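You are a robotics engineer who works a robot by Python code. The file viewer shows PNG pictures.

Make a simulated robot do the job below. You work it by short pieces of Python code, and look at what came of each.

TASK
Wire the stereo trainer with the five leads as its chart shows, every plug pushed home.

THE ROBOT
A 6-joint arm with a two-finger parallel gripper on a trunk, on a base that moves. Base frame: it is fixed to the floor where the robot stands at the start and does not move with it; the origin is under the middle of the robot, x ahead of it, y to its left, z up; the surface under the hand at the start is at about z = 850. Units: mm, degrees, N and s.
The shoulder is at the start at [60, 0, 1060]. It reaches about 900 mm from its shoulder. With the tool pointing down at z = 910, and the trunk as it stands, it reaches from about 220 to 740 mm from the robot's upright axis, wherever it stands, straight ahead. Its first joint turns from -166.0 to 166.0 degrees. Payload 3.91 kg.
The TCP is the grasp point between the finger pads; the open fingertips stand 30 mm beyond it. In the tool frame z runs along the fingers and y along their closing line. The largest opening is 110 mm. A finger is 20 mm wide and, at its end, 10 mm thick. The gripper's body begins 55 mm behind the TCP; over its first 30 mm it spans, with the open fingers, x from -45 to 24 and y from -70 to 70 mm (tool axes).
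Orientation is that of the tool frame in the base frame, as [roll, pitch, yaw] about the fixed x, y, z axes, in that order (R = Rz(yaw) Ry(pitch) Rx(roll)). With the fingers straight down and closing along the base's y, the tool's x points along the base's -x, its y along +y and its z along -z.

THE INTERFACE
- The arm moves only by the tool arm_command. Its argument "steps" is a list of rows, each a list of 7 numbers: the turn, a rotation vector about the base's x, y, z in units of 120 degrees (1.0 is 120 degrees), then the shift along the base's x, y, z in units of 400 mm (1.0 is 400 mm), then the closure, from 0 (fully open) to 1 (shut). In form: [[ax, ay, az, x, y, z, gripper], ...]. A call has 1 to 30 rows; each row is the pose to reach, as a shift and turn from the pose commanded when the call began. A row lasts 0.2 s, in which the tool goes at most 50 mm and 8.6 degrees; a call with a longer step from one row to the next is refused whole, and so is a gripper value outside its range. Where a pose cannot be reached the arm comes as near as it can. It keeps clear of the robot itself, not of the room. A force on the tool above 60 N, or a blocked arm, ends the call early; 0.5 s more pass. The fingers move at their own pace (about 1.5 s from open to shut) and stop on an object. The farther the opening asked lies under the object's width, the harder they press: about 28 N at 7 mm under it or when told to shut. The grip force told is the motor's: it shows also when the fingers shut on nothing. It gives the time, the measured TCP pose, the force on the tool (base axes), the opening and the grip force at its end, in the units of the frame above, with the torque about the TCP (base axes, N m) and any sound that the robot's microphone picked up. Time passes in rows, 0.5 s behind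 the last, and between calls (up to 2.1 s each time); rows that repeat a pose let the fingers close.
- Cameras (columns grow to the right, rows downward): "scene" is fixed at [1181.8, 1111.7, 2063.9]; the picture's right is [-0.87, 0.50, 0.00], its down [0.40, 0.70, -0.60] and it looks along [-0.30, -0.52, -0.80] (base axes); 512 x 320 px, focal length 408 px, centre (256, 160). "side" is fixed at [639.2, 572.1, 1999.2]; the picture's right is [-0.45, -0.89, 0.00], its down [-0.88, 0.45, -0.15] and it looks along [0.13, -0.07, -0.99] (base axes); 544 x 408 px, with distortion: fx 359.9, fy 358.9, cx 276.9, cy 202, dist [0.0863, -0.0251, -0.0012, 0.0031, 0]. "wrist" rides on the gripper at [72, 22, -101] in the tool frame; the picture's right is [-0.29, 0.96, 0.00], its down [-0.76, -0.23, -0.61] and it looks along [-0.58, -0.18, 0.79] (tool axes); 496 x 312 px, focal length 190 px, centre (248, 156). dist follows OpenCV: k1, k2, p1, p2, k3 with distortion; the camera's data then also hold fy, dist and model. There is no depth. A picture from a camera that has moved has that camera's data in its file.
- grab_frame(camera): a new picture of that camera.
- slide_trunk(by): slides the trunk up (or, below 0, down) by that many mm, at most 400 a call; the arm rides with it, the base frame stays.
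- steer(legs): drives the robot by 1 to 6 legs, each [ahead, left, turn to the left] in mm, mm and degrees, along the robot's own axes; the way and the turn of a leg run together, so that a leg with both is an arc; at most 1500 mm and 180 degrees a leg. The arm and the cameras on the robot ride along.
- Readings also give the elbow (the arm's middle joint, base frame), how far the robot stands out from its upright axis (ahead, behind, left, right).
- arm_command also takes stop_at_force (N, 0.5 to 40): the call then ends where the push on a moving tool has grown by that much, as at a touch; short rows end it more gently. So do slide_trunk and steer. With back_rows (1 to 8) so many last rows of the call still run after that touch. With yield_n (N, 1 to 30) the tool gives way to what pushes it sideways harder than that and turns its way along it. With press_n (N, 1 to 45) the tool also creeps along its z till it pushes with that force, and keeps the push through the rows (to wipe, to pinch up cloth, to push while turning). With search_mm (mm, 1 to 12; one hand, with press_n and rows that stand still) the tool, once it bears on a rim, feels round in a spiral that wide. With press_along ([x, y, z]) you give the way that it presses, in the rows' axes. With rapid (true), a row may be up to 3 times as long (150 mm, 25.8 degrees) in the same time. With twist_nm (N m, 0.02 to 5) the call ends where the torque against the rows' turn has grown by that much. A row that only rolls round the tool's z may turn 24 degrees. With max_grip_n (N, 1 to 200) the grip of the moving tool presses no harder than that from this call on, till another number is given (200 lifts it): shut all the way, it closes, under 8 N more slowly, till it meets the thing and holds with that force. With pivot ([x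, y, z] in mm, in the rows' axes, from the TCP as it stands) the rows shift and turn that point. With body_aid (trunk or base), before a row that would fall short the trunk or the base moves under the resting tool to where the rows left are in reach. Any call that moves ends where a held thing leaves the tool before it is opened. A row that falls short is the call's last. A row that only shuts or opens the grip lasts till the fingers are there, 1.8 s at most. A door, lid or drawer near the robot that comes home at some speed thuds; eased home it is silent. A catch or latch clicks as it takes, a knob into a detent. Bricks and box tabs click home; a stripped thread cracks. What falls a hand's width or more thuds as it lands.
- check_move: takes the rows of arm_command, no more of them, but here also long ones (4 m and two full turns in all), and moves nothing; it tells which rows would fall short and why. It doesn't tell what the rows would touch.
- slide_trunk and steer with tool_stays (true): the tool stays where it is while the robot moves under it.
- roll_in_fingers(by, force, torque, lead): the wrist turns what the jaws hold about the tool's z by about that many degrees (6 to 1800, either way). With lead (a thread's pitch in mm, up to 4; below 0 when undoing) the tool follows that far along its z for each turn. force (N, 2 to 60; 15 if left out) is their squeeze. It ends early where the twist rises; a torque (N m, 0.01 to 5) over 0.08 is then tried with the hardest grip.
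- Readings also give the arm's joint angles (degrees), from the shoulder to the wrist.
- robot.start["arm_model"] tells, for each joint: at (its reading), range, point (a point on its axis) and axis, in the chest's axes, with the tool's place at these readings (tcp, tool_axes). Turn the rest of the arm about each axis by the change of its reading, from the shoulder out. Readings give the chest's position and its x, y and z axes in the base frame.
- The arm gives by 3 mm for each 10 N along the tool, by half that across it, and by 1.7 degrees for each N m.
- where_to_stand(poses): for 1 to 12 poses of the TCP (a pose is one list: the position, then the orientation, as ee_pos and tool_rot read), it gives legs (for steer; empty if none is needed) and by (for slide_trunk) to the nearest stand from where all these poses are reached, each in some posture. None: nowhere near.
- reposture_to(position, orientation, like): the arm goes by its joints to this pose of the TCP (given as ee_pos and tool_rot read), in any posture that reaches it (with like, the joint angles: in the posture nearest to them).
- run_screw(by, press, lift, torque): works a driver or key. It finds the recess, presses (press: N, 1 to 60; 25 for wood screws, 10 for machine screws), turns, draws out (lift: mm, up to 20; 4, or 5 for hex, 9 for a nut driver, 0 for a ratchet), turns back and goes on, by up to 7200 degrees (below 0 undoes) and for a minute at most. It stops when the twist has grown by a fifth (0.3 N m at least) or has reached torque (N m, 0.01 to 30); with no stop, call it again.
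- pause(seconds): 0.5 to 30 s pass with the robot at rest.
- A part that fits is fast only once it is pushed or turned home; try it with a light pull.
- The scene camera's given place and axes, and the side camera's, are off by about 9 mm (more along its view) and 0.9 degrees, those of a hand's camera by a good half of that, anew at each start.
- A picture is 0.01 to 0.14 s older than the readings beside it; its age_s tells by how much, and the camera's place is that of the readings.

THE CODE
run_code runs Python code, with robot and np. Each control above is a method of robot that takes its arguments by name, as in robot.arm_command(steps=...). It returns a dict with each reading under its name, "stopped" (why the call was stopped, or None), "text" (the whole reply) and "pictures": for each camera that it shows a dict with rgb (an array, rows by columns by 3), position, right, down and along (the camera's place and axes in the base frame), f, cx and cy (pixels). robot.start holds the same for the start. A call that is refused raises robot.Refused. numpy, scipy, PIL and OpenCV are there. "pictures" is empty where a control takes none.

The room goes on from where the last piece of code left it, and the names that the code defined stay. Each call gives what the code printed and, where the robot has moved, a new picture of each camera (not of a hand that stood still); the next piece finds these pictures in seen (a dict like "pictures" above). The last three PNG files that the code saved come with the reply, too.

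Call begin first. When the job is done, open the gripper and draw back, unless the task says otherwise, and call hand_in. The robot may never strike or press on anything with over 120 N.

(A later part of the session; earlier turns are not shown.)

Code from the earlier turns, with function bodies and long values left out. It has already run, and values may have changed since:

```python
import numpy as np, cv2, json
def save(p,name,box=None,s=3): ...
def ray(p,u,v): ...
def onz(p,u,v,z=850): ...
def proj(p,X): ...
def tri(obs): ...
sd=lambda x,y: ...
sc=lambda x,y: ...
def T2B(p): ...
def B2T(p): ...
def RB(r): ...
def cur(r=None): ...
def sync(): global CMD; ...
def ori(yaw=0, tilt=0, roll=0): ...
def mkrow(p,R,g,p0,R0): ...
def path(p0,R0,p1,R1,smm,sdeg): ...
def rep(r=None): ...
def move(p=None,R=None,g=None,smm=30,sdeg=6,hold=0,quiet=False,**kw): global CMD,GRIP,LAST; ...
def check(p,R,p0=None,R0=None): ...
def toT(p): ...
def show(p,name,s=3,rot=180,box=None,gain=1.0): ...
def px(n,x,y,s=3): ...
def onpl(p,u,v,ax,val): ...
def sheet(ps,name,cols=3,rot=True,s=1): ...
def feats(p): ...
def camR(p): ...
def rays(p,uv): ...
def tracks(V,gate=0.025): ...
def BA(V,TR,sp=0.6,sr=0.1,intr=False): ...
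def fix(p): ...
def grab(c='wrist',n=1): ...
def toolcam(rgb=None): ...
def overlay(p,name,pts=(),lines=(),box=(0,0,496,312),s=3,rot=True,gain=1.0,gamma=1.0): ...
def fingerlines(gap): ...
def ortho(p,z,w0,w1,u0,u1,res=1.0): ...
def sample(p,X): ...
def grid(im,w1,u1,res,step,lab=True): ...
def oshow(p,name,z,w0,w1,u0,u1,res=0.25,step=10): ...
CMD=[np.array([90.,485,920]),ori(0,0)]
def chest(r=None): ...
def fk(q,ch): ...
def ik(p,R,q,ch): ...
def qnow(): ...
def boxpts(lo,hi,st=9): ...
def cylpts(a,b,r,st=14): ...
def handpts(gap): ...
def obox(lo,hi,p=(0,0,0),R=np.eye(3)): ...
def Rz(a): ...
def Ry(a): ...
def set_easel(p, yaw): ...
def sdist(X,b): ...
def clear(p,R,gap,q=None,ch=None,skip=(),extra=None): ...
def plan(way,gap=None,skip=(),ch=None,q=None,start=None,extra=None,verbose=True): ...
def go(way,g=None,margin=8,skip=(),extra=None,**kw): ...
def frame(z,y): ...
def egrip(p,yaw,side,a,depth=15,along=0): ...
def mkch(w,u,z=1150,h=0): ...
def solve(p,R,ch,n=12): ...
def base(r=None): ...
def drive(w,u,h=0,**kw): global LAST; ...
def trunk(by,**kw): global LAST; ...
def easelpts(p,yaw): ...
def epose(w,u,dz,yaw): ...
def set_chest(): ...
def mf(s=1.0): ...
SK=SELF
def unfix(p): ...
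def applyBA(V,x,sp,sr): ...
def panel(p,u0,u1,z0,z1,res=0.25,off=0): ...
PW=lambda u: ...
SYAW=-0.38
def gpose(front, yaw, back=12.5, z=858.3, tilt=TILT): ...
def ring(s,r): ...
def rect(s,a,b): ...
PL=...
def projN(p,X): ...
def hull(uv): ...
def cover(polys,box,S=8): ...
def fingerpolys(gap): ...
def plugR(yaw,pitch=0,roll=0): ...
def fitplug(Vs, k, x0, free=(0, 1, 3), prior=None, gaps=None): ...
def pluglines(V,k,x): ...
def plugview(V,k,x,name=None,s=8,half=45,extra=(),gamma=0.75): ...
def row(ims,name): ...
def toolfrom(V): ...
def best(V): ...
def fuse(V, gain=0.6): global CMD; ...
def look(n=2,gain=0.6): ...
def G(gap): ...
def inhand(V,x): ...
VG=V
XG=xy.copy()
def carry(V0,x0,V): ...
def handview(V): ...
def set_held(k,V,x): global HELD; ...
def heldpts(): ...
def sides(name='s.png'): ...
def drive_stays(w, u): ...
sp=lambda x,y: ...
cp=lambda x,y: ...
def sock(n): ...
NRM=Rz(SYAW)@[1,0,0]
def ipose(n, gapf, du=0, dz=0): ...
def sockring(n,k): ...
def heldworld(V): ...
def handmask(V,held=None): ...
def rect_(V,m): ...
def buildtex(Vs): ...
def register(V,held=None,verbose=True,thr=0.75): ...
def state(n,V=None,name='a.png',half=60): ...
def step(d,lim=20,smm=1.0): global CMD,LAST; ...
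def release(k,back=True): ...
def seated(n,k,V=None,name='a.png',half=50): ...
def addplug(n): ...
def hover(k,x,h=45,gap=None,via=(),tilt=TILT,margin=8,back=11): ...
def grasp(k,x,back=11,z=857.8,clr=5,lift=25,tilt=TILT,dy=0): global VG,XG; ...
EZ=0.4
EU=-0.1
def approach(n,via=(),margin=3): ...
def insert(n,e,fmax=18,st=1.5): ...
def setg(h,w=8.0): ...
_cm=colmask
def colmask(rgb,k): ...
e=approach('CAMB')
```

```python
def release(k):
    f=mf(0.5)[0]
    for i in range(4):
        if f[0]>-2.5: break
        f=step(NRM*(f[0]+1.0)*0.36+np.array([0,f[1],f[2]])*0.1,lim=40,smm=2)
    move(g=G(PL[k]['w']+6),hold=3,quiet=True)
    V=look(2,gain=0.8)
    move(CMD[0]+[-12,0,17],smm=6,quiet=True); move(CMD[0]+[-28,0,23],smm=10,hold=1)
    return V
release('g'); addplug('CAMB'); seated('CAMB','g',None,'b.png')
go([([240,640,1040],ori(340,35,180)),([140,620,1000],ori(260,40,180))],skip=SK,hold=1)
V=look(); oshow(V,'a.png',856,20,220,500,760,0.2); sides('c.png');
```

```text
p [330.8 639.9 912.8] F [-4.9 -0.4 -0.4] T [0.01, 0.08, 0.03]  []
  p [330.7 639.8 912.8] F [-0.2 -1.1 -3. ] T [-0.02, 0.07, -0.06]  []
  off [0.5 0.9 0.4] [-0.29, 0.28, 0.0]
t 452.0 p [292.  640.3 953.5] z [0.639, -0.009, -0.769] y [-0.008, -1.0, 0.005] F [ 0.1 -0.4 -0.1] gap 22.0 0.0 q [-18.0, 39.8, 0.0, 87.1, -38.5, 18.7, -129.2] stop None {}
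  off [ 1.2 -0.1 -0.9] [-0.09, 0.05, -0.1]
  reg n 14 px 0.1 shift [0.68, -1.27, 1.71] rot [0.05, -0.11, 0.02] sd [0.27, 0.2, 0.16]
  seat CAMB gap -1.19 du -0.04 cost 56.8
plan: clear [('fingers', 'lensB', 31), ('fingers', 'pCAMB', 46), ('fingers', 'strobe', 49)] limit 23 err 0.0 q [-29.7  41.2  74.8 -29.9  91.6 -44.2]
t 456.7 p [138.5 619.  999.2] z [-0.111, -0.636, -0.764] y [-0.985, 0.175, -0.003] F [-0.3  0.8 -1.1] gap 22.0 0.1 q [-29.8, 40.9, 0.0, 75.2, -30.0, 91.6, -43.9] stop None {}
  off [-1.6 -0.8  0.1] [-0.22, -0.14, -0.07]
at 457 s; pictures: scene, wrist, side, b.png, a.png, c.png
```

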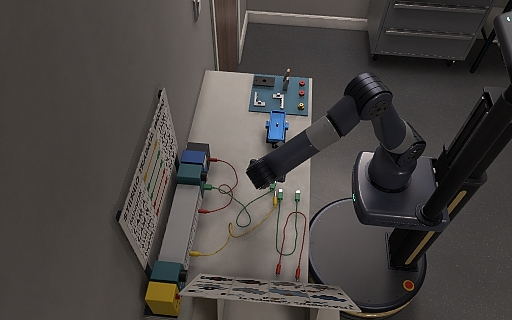

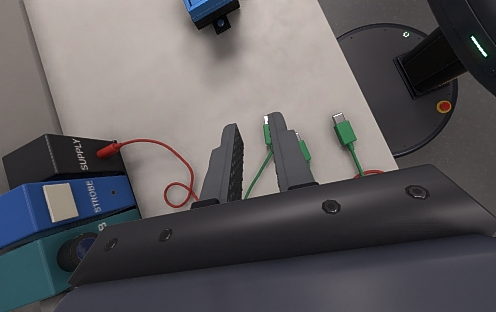

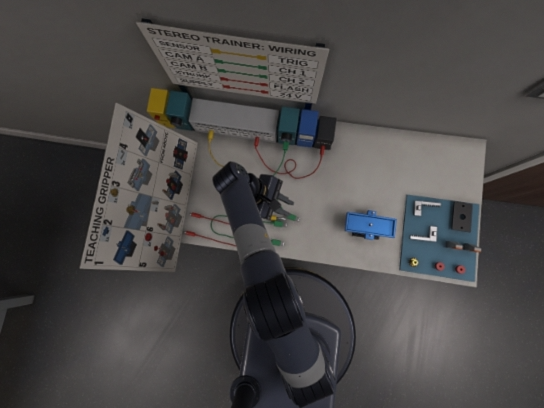

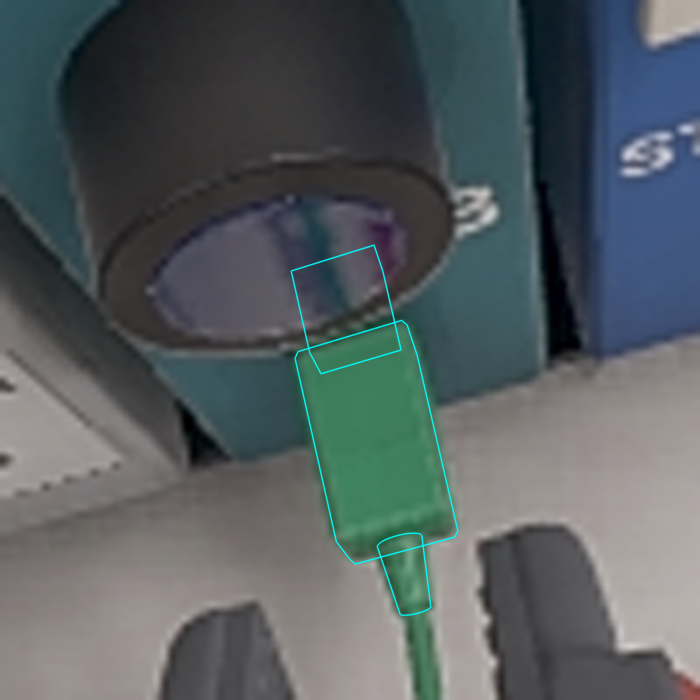

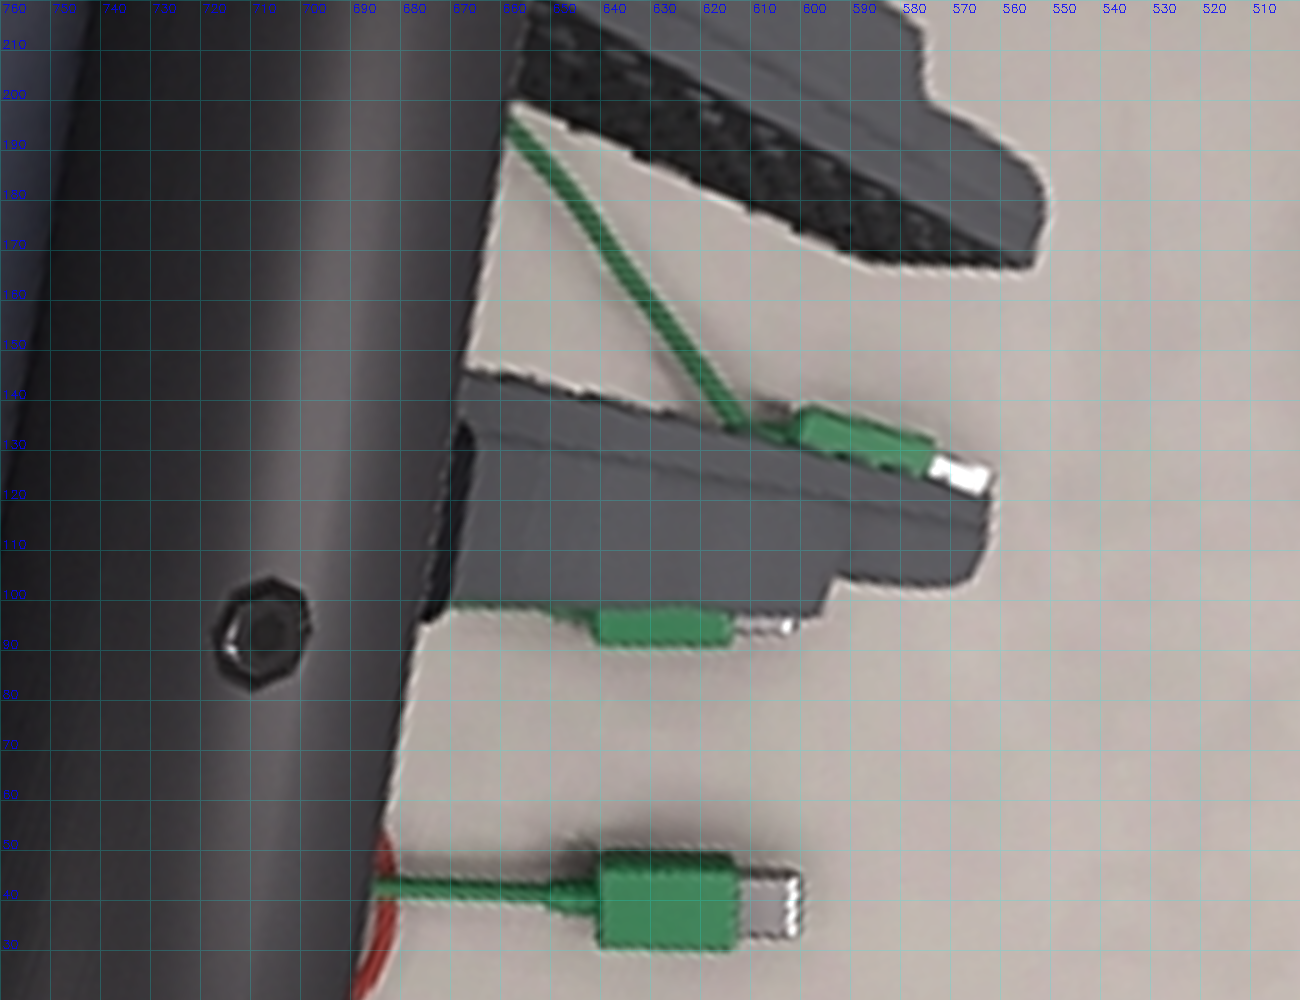

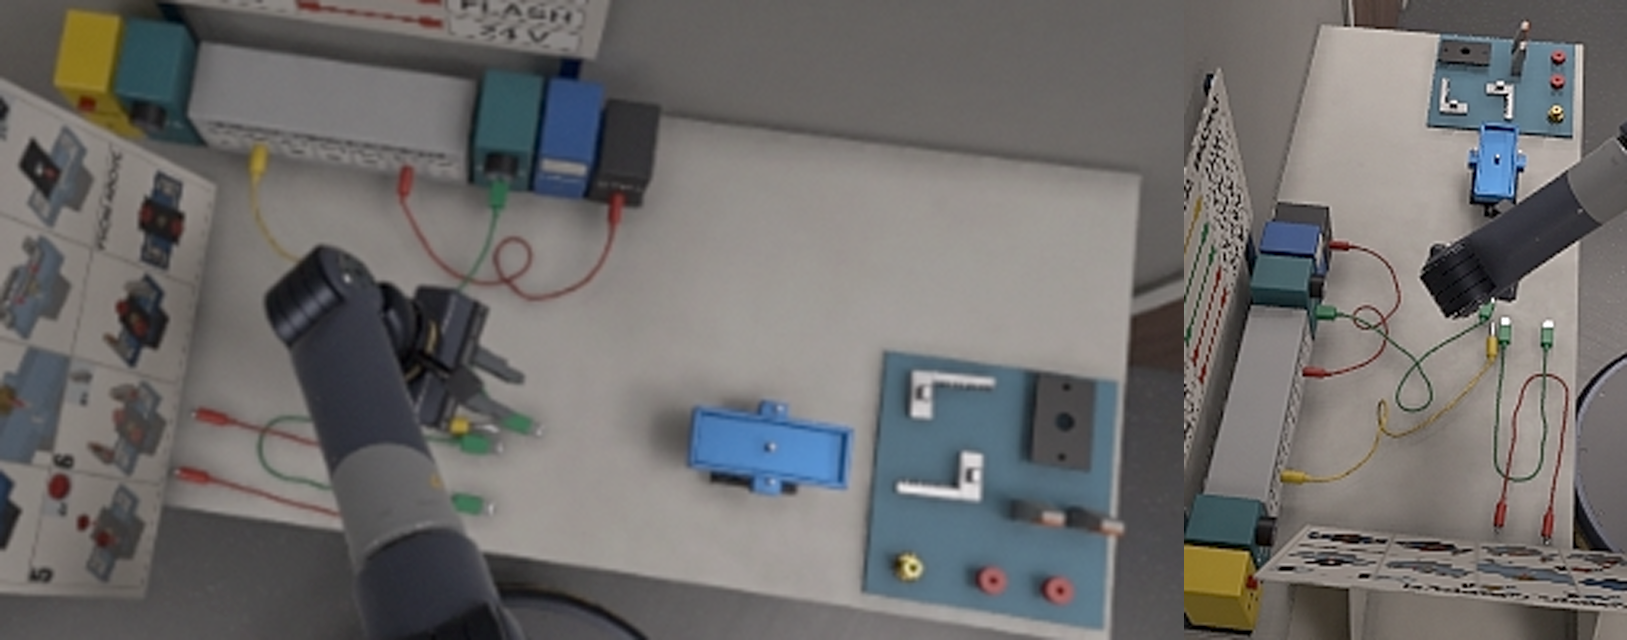

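```python
x=hover('g',[125,575,856,255])
oshow(look(),'b.png',856,70,180,540,680,0.125)
```

```text
plan: clear [('fingers', 'table', 47), ('body', 'table', 89), ('body', 'pCAMB', 110)] limit 25 err 0.2 q [-27.6  47.4  78.8 -28.7  83.9 -37. ]
t 457.8 p [132.2 603.4 926. ] z [-0.167, -0.625, -0.763] y [-0.967, 0.257, 0.001] F [0.4 0.9 0.1] gap 34.4 0.0 q [-27.8, 47.5, 0.0, 79.0, -28.8, 83.9, -36.9] stop None {'mean force': [0.18, -0.18, -0.8]}
  off [-0.6 -1.   0.2] [-0.3, 0.12, 0.13]
  plug [124.3 575.5 856.  255.2   0.    0. ] 5.6
  off [-0.2 -0.4  0.1] [-0.12, 0.05, 0.05]
at 458 s; pictures: scene, wrist, side, a.png, b.png
```

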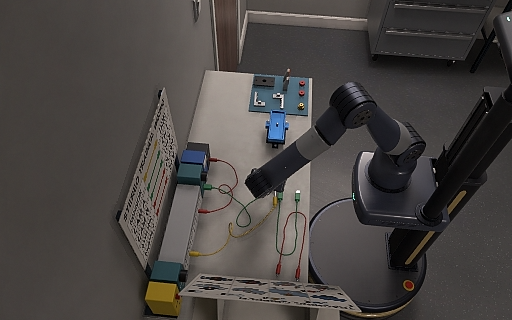

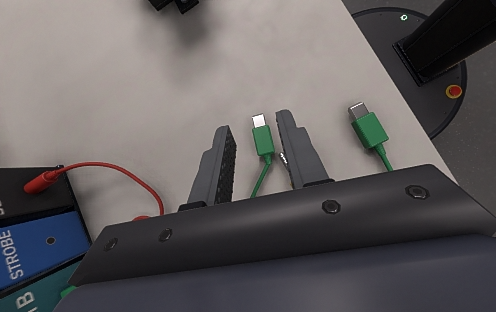

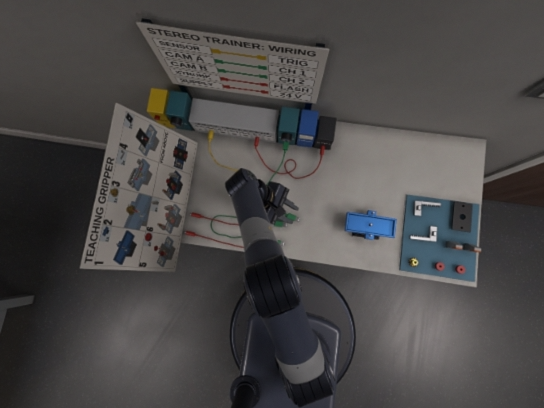

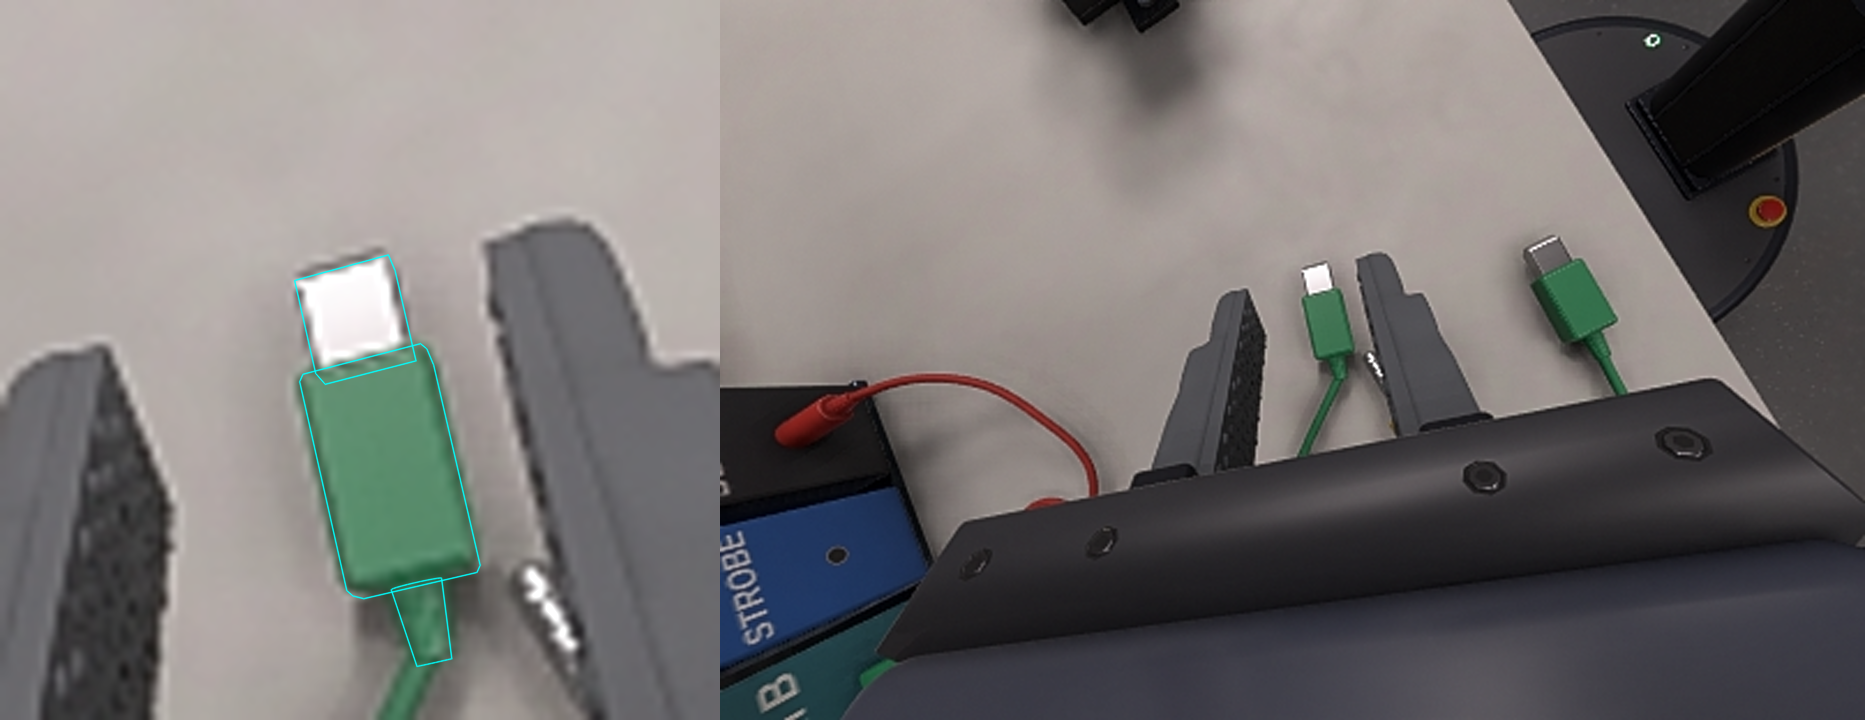

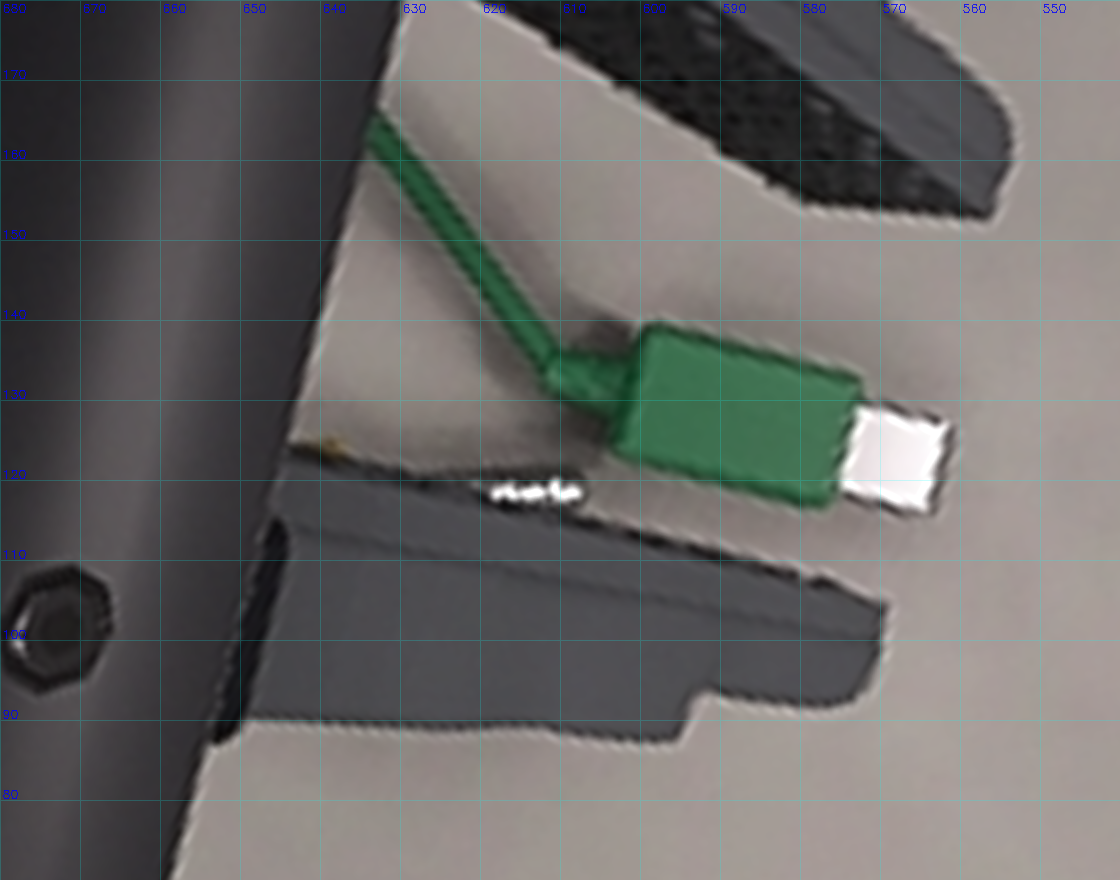

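```python
_sh=set_held
def set_held(k,V,x):
    xh=_sh(k,V,x); HELD['x'][1]=0.95 if k=='g' else 0.5*(0.95+xh[1]); return HELD['x']
grasp('g',x,back=10.5,z=858.0,clr=4.5)
```

```text
plan: clear [('fingers', 'table', 21), ('body', 'table', 63), ('wrist', 'table', 99)] limit 33 err 0.2 q [-27.7  50.1  79.5 -29.   80.9 -35.5]
t 458.9 p [131.6 606.2 899.1] z [-0.168, -0.619, -0.767] y [-0.966, 0.257, 0.004] F [ 0.9  0.4 -0.5] gap 25.1 0.0 q [-27.8, 50.2, 0.0, 79.3, -28.6, 81.1, -35.6] stop None {'mean force': [0.16, 0.16, -0.11]}
  off [-0.1  1.5 -0.4] [0.21, 0.18, -0.13]
  plug [123.5 577.2 856.  255.2   0.    0. ] 7.2
t 461.7 p [131.3 606.3 880.4] z [-0.164, -0.62, -0.767] y [-0.966, 0.258, -0.003] F [-0.3  0.6  0.7] gap 21.0 0.0 q [-27.9, 52.1, 0.0, 79.7, -29.0, 78.8, -34.0] stop None {'mean force': [-0.06, 0.78, -0.25]}
  off [ 0.8 -0.2  0.1] [0.1, -0.18, -0.15]
t 463.5 p [131.1 606.9 880.6] z [-0.163, -0.619, -0.768] y [-0.966, 0.258, -0.003] F [0.9 0.9 2.7] gap 15.6 28.2 q [-28.0, 52.1, 0.0, 79.6, -28.9, 78.9, -34.0] stop None {'mean force': [0.5, 0.53, 1.45]}
  off [0.  0.6 0.3] [0.11, -0.22, -0.1]
  z [881.  881.3 881. ]
held [ 30.7   0.6 -25.    0.    0.    0. ] 3.9
t 464.8 p [131.5 606.2 905.2] z [-0.162, -0.619, -0.768] y [-0.966, 0.257, -0.004] F [-0.7 -0.4 -0.7] gap 15.6 28.1 q [-28.0, 49.3, 0.0, 79.5, -28.7, 81.5, -35.5] stop None {}
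  off [ 0.9 -0.2  0.2] [0.1, -0.25, -0.14]
at 465 s; pictures: scene, wrist, side, a.png
```

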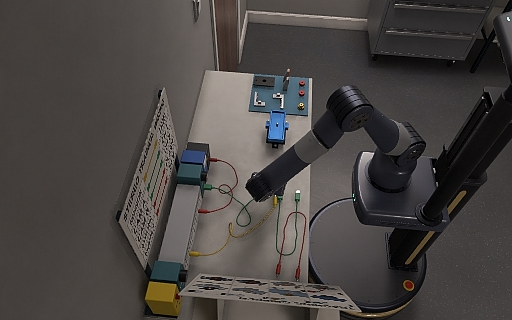

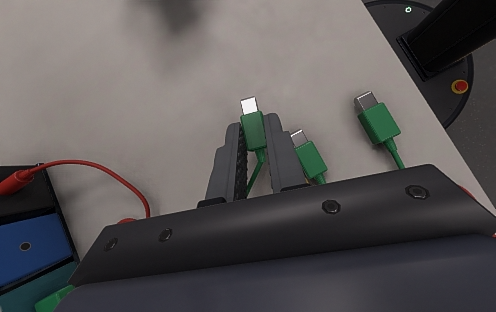

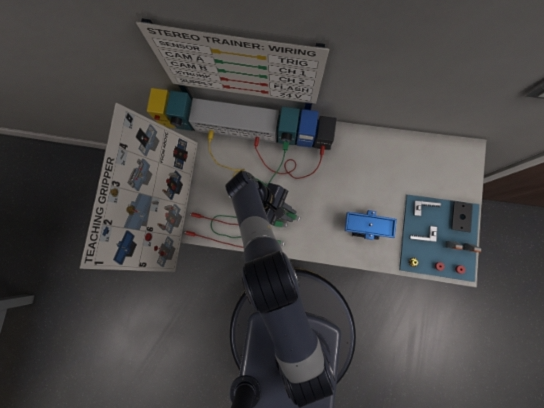

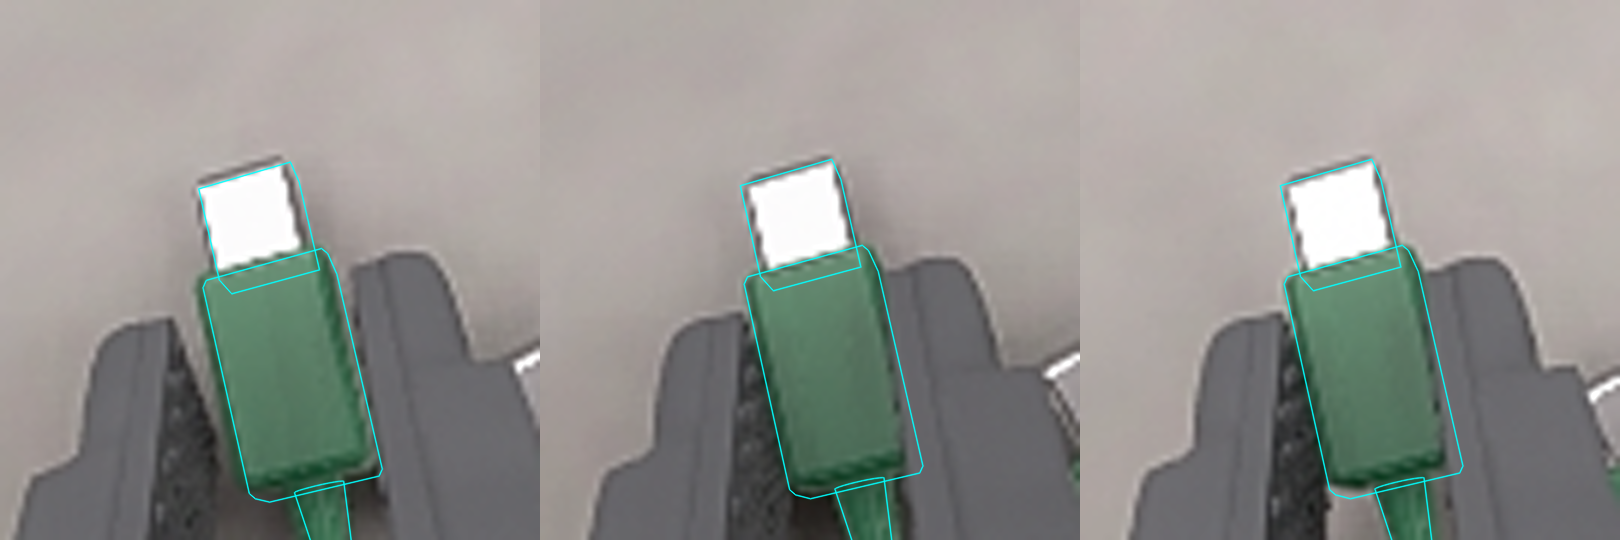

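```python
go([([150,640,1010],ori(270,40,180)),([220,720,1060],ori(330,40,180))],skip=SK,extra=heldpts(),smm=12,sdeg=3.5)
drive_stays(-343,660)
e=approach('CH2',via=[([260,810,1030],ori(355,40,180))])
sides('c.png');
```

```text
plan: clear [('held', 'table', 38), ('fingers', 'table', 40), ('body', 'table', 82)] limit 26 err 0.2 q [-36.8  32.8  77.2 -43.   59.6 -94.6]
t 471.9 p [ 219.5  721.2 1059.4] z [0.556, -0.322, -0.766] y [-0.499, -0.866, 0.001] F [ 0.6 -0.8 -0.6] gap 15.6 28.0 q [-36.9, 32.7, 0.0, 77.3, -43.0, 59.6, -94.6] stop None {}
drive check 55.41212441008479 0.06055851492606154 237.32098170273315 [ -18.7   22.6   92.3  -42.9   44.6 -106. ]
base [-340.2  661.6   -0.6] None
t 475.6 p [ 219.2  721.7 1059.7] z [0.557, -0.321, -0.766] y [-0.5, -0.866, 0.0] F [-0.9 -0.5  0.2] gap 15.6 27.3 q [-18.8, 22.5, 0.0, 92.3, -42.9, 44.7, -105.9] stop None {}
plan: clear [('held', 'ctrl', 7), ('fingers', 'ctrl', 22), ('held', 'table', 34)] limit 44 err 0.3 q [ -18.3   46.7   83.1  -45.2   16.3 -121.9]
t 481.6 p [313.9 807.2 914.5] z [0.645, -0.005, -0.764] y [-0.007, -1.0, -0.0] F [-0.1  0.7 -1.3] gap 15.6 28.1 q [-18.2, 46.5, 0.0, 83.5, -46.5, 16.0, -120.5] stop None {'mean force': [0.18, -0.04, -0.24]}
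  off [ 0.3  0.1 -0. ] [0.04, -0.17, -0.05]
  reg n 16 px 0.09 shift [0.02, -0.69, 0.31] rot [0.03, -0.1, 0.01] sd [0.18, 0.13, 0.11]
  tip-socket [-7.53, 0.43, -0.29] front gap 19.53 ang [-0.05, 0.27, 0.07]
  off [-0.1  0.9 -0.3] [0.07, -0.16, -0.03]
  reg n 17 px 0.1 shift [0.12, -1.53, 1.54] rot [-0.02, -0.09, -0.04] sd [0.18, 0.12, 0.1]
  tip-socket [-3.14, -0.12, 1.33] front gap 15.14 ang [-0.07, 0.26, 0.04]
at 483 s; pictures: scene, wrist, side, a.png, c.png
```

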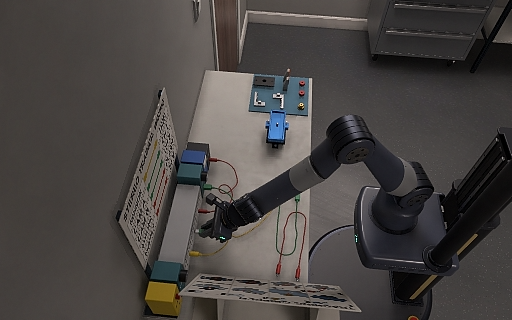

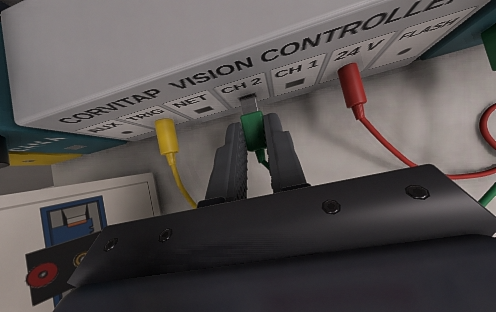

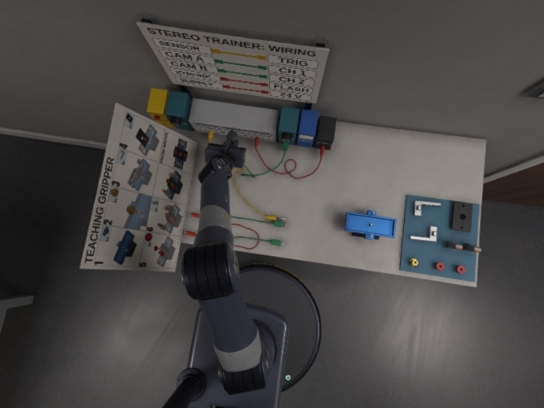

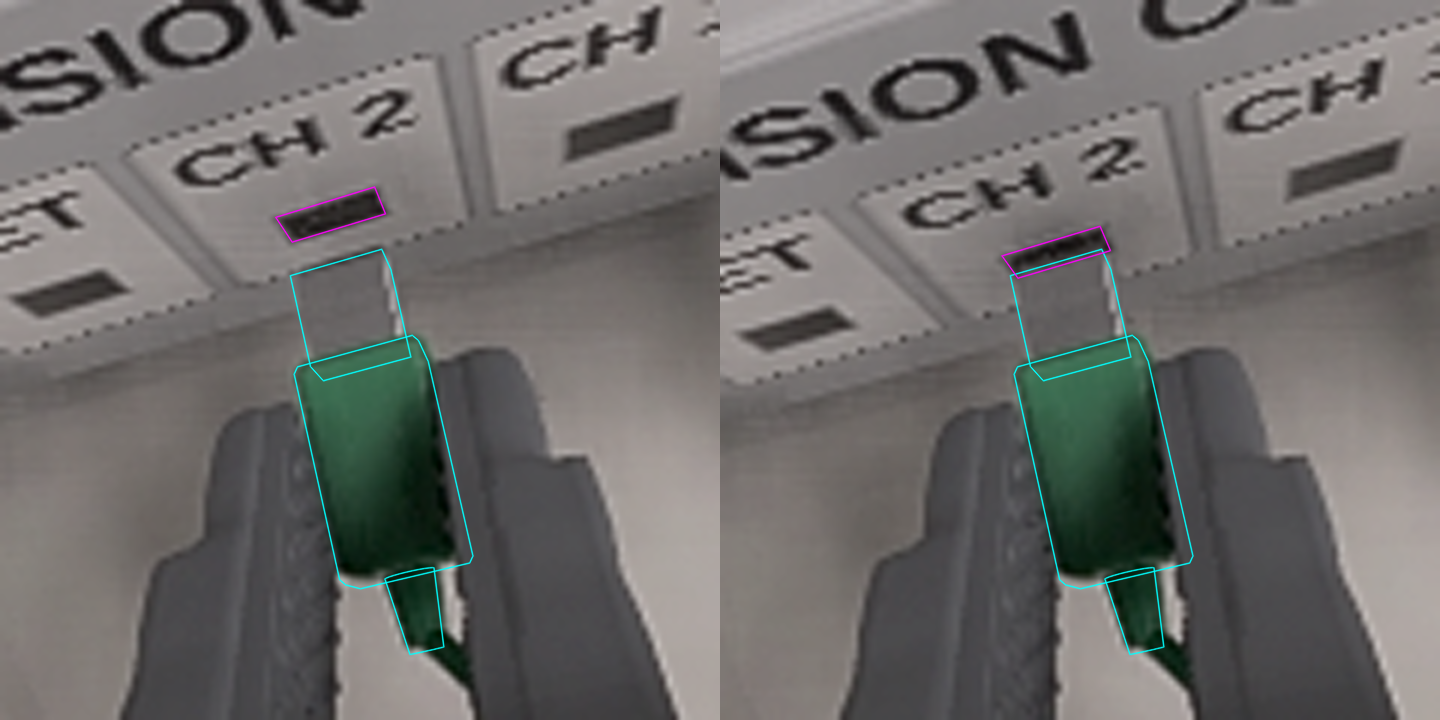

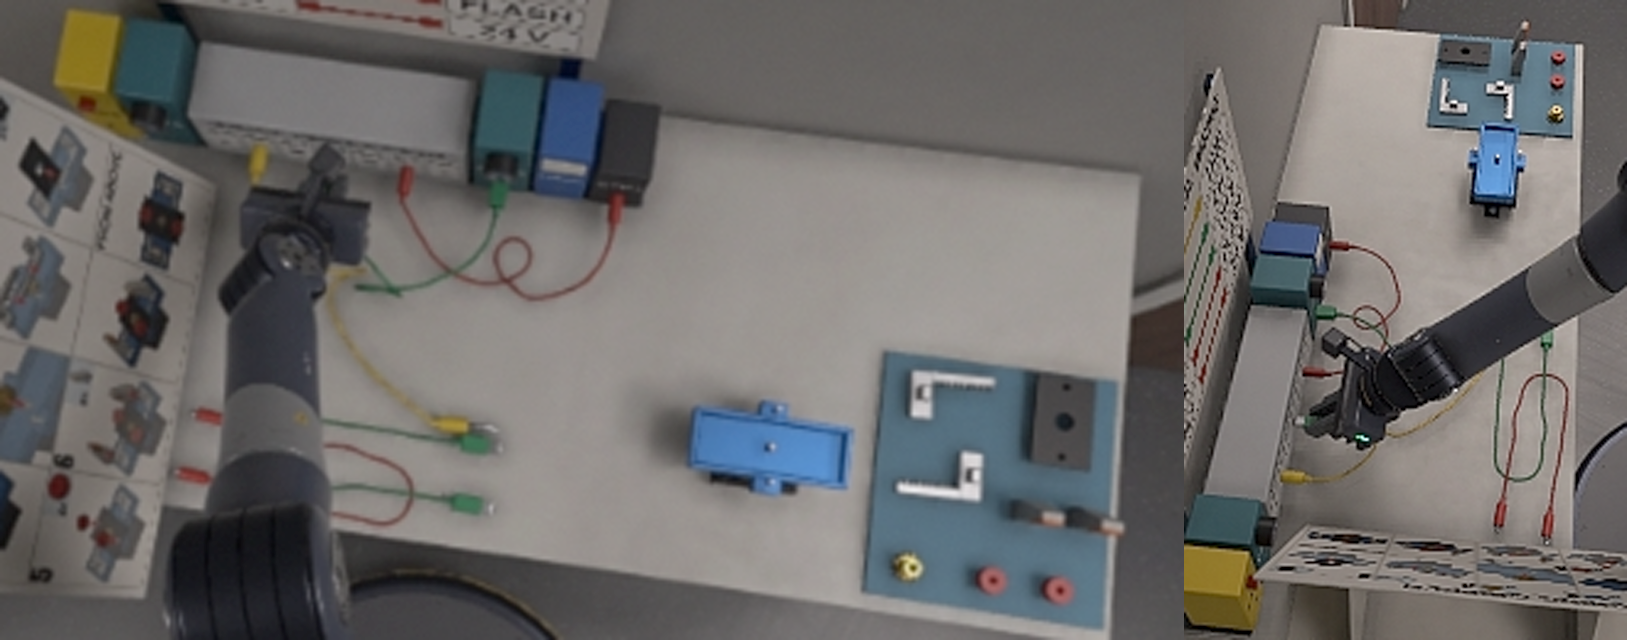

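```python
def trim(n,e,tol=0.4):
    for i in range(3):
        if abs(e[1]-EU)<tol and abs(e[2]-EZ)<tol: break
        move(CMD[0]+Rz(SYAW)@[0.3,0.8*(EU-e[1]),0.8*(EZ-e[2])],smm=2,hold=2,quiet=True); e,Wv,b=state(n,None,None)
        if e[0]>-1.5: break
    return e
e=trim('CH2',e)
snap,e2=insert('CH2',e,fmax=20)
if snap:
    release('g'); addplug('CH2'); seated('CH2','g',None,'b.png'); sides('c.png')
```

```text
off [0.3 0.9 0.9] [0.09, -0.19, -0.03]
  reg n 17 px 0.11 shift [0.24, -0.71, 1.16] rot [-0.04, -0.08, -0.03] sd [0.18, 0.12, 0.1]
  tip-socket [-2.3, 0.74, 1.37] front gap 14.3 ang [-0.07, 0.27, 0.05]
  off [0.6 0.4 1.7] [0.01, -0.16, -0.1]
  reg n 16 px 0.08 shift [0.59, -0.3, 1.16] rot [0.06, -0.12, 0.02] sd [0.18, 0.13, 0.1]
  tip-socket [-1.37, 0.01, 1.41] front gap 13.37 ang [-0.08, 0.28, 0.08]
  p [319.7 806.4 914.2] F [ 0.1 -0.6 -0.5] T [-0.01, -0.02, -0.02]  []
  p [319.4 807.4 913.3] F [-0.1  0.4 -0.1] T [0.04, 0.04, -0.01]  []
  p [320.1 807.4 913.3] F [-1.2  0.5 -0.8] T [0.0, 0.03, 0.04]  []
  p [322.6 806.6 913. ] F [-2.8  0.6  0. ] T [0.06, 0.07, 0.02]  []
  p [323.  806.6 913. ] F [-3.6  0.2 -0.1] T [0.01, 0.08, 0.02]  []
  p [324.3 806.3 912.5] F [-2.9  0.2 -0.4] T [0.04, 0.1, 0.02]  []
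  p [325.9 806.  913.3] F [-4.4  0.5  0.6] T [0.03, 0.12, 0.0]  []
  p [325.4 807.6 914.1] F [-6.6 -1.1  0.5] T [-0.04, 0.16, -0.08]  []
  p [326.3 807.  914. ] F [-10.1  -0.2   0.8] T [0.01, 0.2, -0.01]  []
  p [326.7 807.  913.9] F [-10.9   0.1   2.7] T [-0.02, 0.17, -0.02]  []
  p [330.1 806.  913.6] F [-8.9  1.   0.6] T [0.01, 0.14, 0.08]  []
  p [330.4 806.4 914.3] F [-9.6  1.7 -0.3] T [0.06, 0.2, 0.06]  ['heard: snap']
  p [333.  806.9 913.5] F [-11.1  -0.1   1.6] T [-0.0, 0.18, -0.02]  []
  p [333.1 807.  913.6] F [-15.5   0.1   1.7] T [0.02, 0.27, 0.0]  []
  p [333.1 807.  913.7] F [-17.8  -0.4   2.1] T [0.0, 0.29, 0.03]  []
  p [333.2 807.  913.8] F [-20.4  -0.7   1.9] T [-0.02, 0.32, -0.05]  []
  snap True depth 13.4 of 12
  off [-8.7  0.6  0.6] [-0.17, 0.85, -0.16]
  reg n 12 px 0.17 shift [0.05, -0.44, 1.44] rot [0.03, -0.12, -0.02] sd [0.17, 0.17, 0.09]
  tip-socket [11.71, 0.05, -0.04] front gap 0.29 ang [-0.18, -0.72, -0.14]
  p [332.9 806.9 913.4] F [-4.3  0.2 -1.1] T [-0.02, 0.12, -0.01]  []
  p [332.9 806.9 913.4] F [-2.5  0.5 -2. ] T [0.01, 0.11, 0.04]  []
  p [332.8 806.8 913.3] F [-0.4  1.  -2.9] T [0.0, 0.1, 0.06]  []
  off [-0.9  0.5  1.8] [-0.07, 0.25, 0.06]
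t 511.0 p [292.2 806.3 954.1] z [0.639, -0.005, -0.769] y [-0.006, -1.0, 0.001] F [0.  0.3 0.3] gap 22.0 0.0 q [-18.8, 40.0, 0.0, 86.5, -38.7, 19.1, -128.4] stop None {}
  off [ 0.5 -0.6 -1.3] [-0.04, 0.02, 0.02]
  reg n 18 px 0.07 shift [0.84, -0.61, 1.44] rot [0.05, -0.12, -0.01] sd [0.26, 0.2, 0.15]
  seat CH2 gap -0.13 du -0.29 cost 6.3
at 511 s; pictures: scene, wrist, side, a.png, b.png, c.png
```

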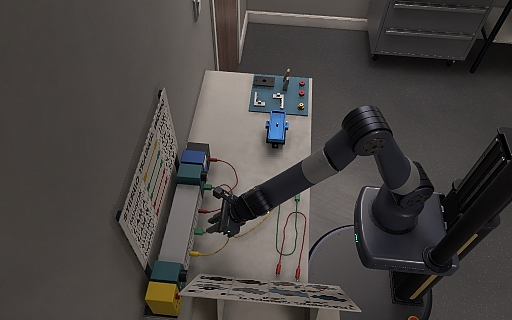

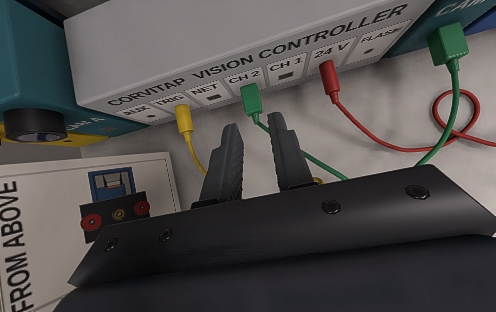

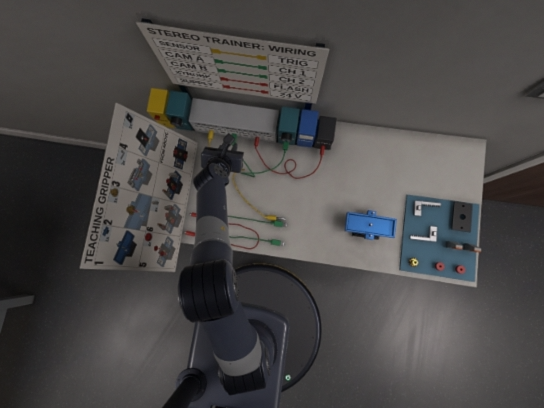

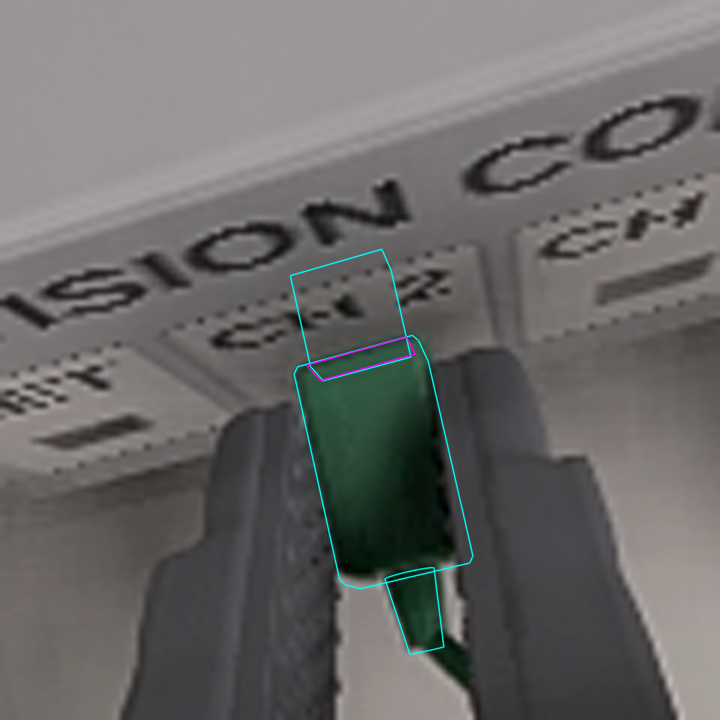

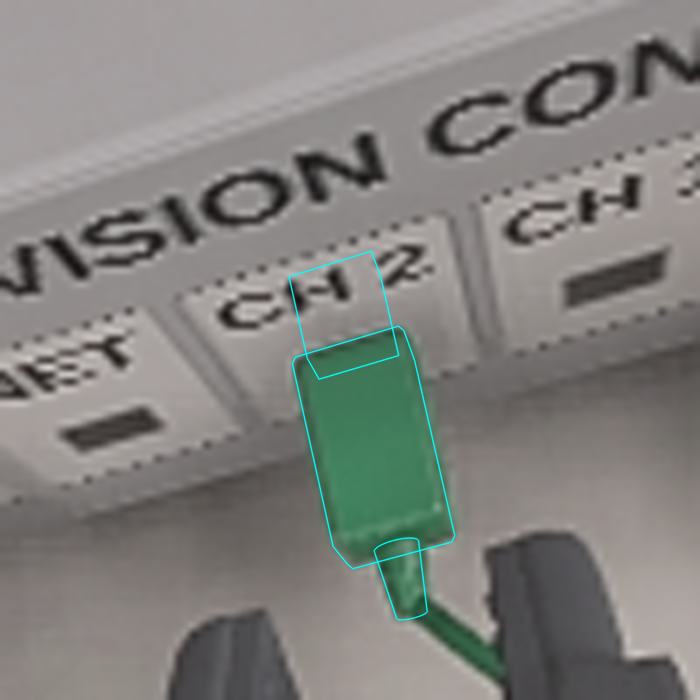

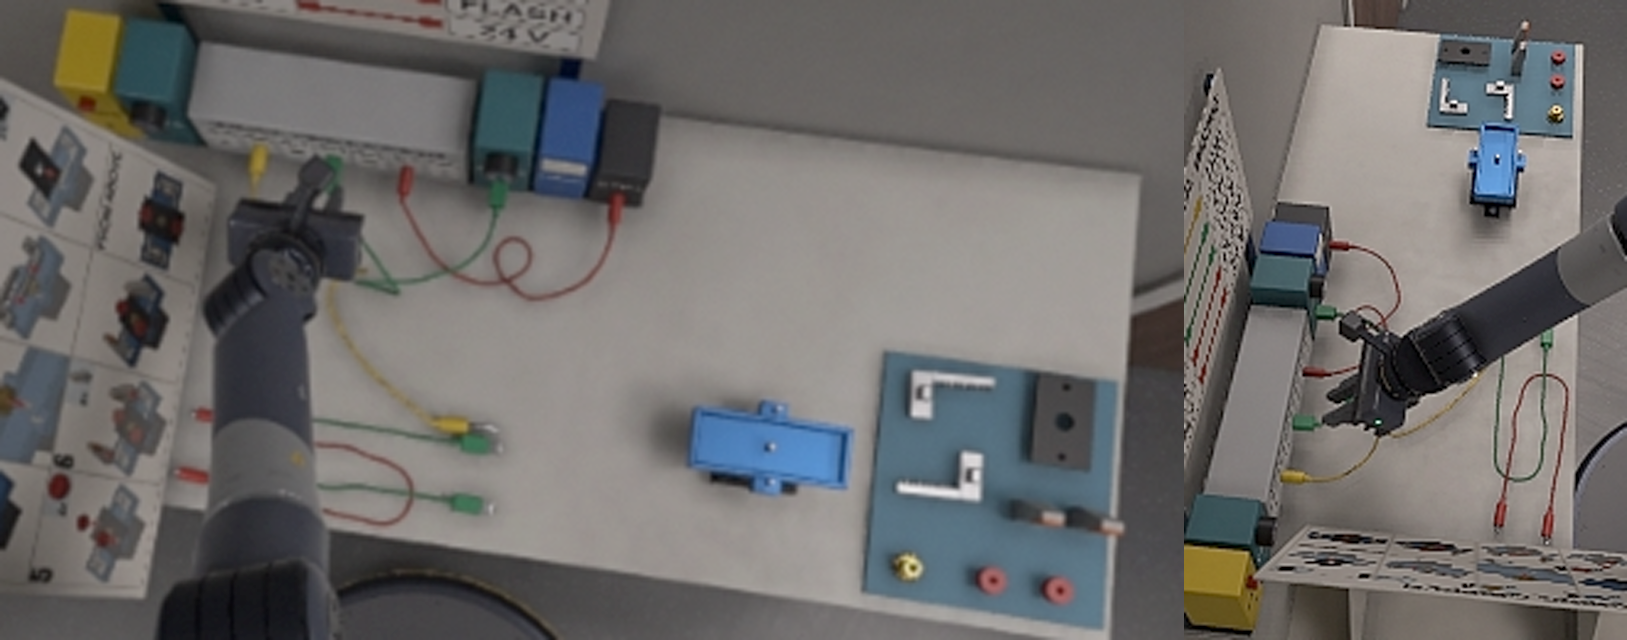

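```python
go([([220,790,1100],ori(330,30,180)),([170,790,1220],ori(270,0,180)),([120,790,1250],ori(180,0,180))],g=G(60),skip=SK)
trunk(105); set_chest()
drive(-335,945); set_chest()
PG,RG_=egrip((114.5,926),90,1,26,depth=12)
print(PG,RG_)
up=np.array([0,0.5,0.866])
go([(PG+up*70,RG_),(PG+up*45,RG_)],skip=SK,hold=1)
V=look()
def eoverlay(V,p,yaw,name='a.png'):
    overlay(V,name,lines=[[np.array([p[0],p[1],850])+Rz(yaw)@v for v in L] for L in ([[0,-211,2],[150,-211,265],[150,-100,265],[150,0,265],[150,50,265]],[[0,-211,2],[190,-211,2],[190,0,2]])],gamma=0.7)
eoverlay(V,(115,931),90)
```

```text
plan: clear [('fingers', 'ctrl', 48), ('fingers', 'pCH2', 51), ('fingers', 'pV24', 54)] limit 9 err 0.0 q [-18.5  18.9  55.3   0.  105.8  17.9]
t 519.3 p [ 118.9  790.8 1250.7] z [-0.005, -0.003, -1.0] y [0.002, 1.0, -0.003] F [ 0.4 -0.4  0.4] gap 59.6 0.0 q [-18.6, 18.8, 0.0, 55.3, -0.1, 106.1, 18.1] stop None {}
t 521.1 p [ 119.   789.9 1356. ] z [-0.005, -0.003, -1.0] y [0.002, 1.0, -0.003] F [ 0.6 -0.2  0.2] gap 59.6 0.0 q [-18.5, 18.8, 0.0, 55.2, -0.1, 106.2, 18.0] stop None {}
base [-333.9  955.4   -0.6] None
t 523.1 p [ 125.2 1078.3 1355.2] z [-0.003, -0.002, -1.0] y [0.003, 1.0, -0.002] F [-0.4  0.4 -0.5] gap 59.6 0.0 q [-18.4, 18.7, 0.0, 55.2, -0.1, 106.2, 17.9] stop None {}
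[ 114.5 1070.  1104.6] [[-0.9  0.   0.4]
 [-0.2  0.9 -0.4]
 [-0.4 -0.5 -0.8]]
plan: clear [('fingers', 'eboard', 17), ('body', 'eboard', 67), ('cam', 'eboard', 68)] limit 13 err 0.3 q [-38.8  20.8  98.2 -43.9  64.2  52.1]
t 526.6 p [ 113.7 1091.7 1144.2] z [0.436, -0.449, -0.78] y [-0.0, 0.867, -0.499] F [ 0.3  0.7 -0.2] gap 59.6 0.1 q [-38.6, 20.8, 0.0, 98.4, -43.8, 63.9, 52.0] stop None {}
  off [ 0.4 -0.6  0.1] [0.02, 0.2, -0.03]
at 527 s; pictures: scene, wrist, side, a.png
```

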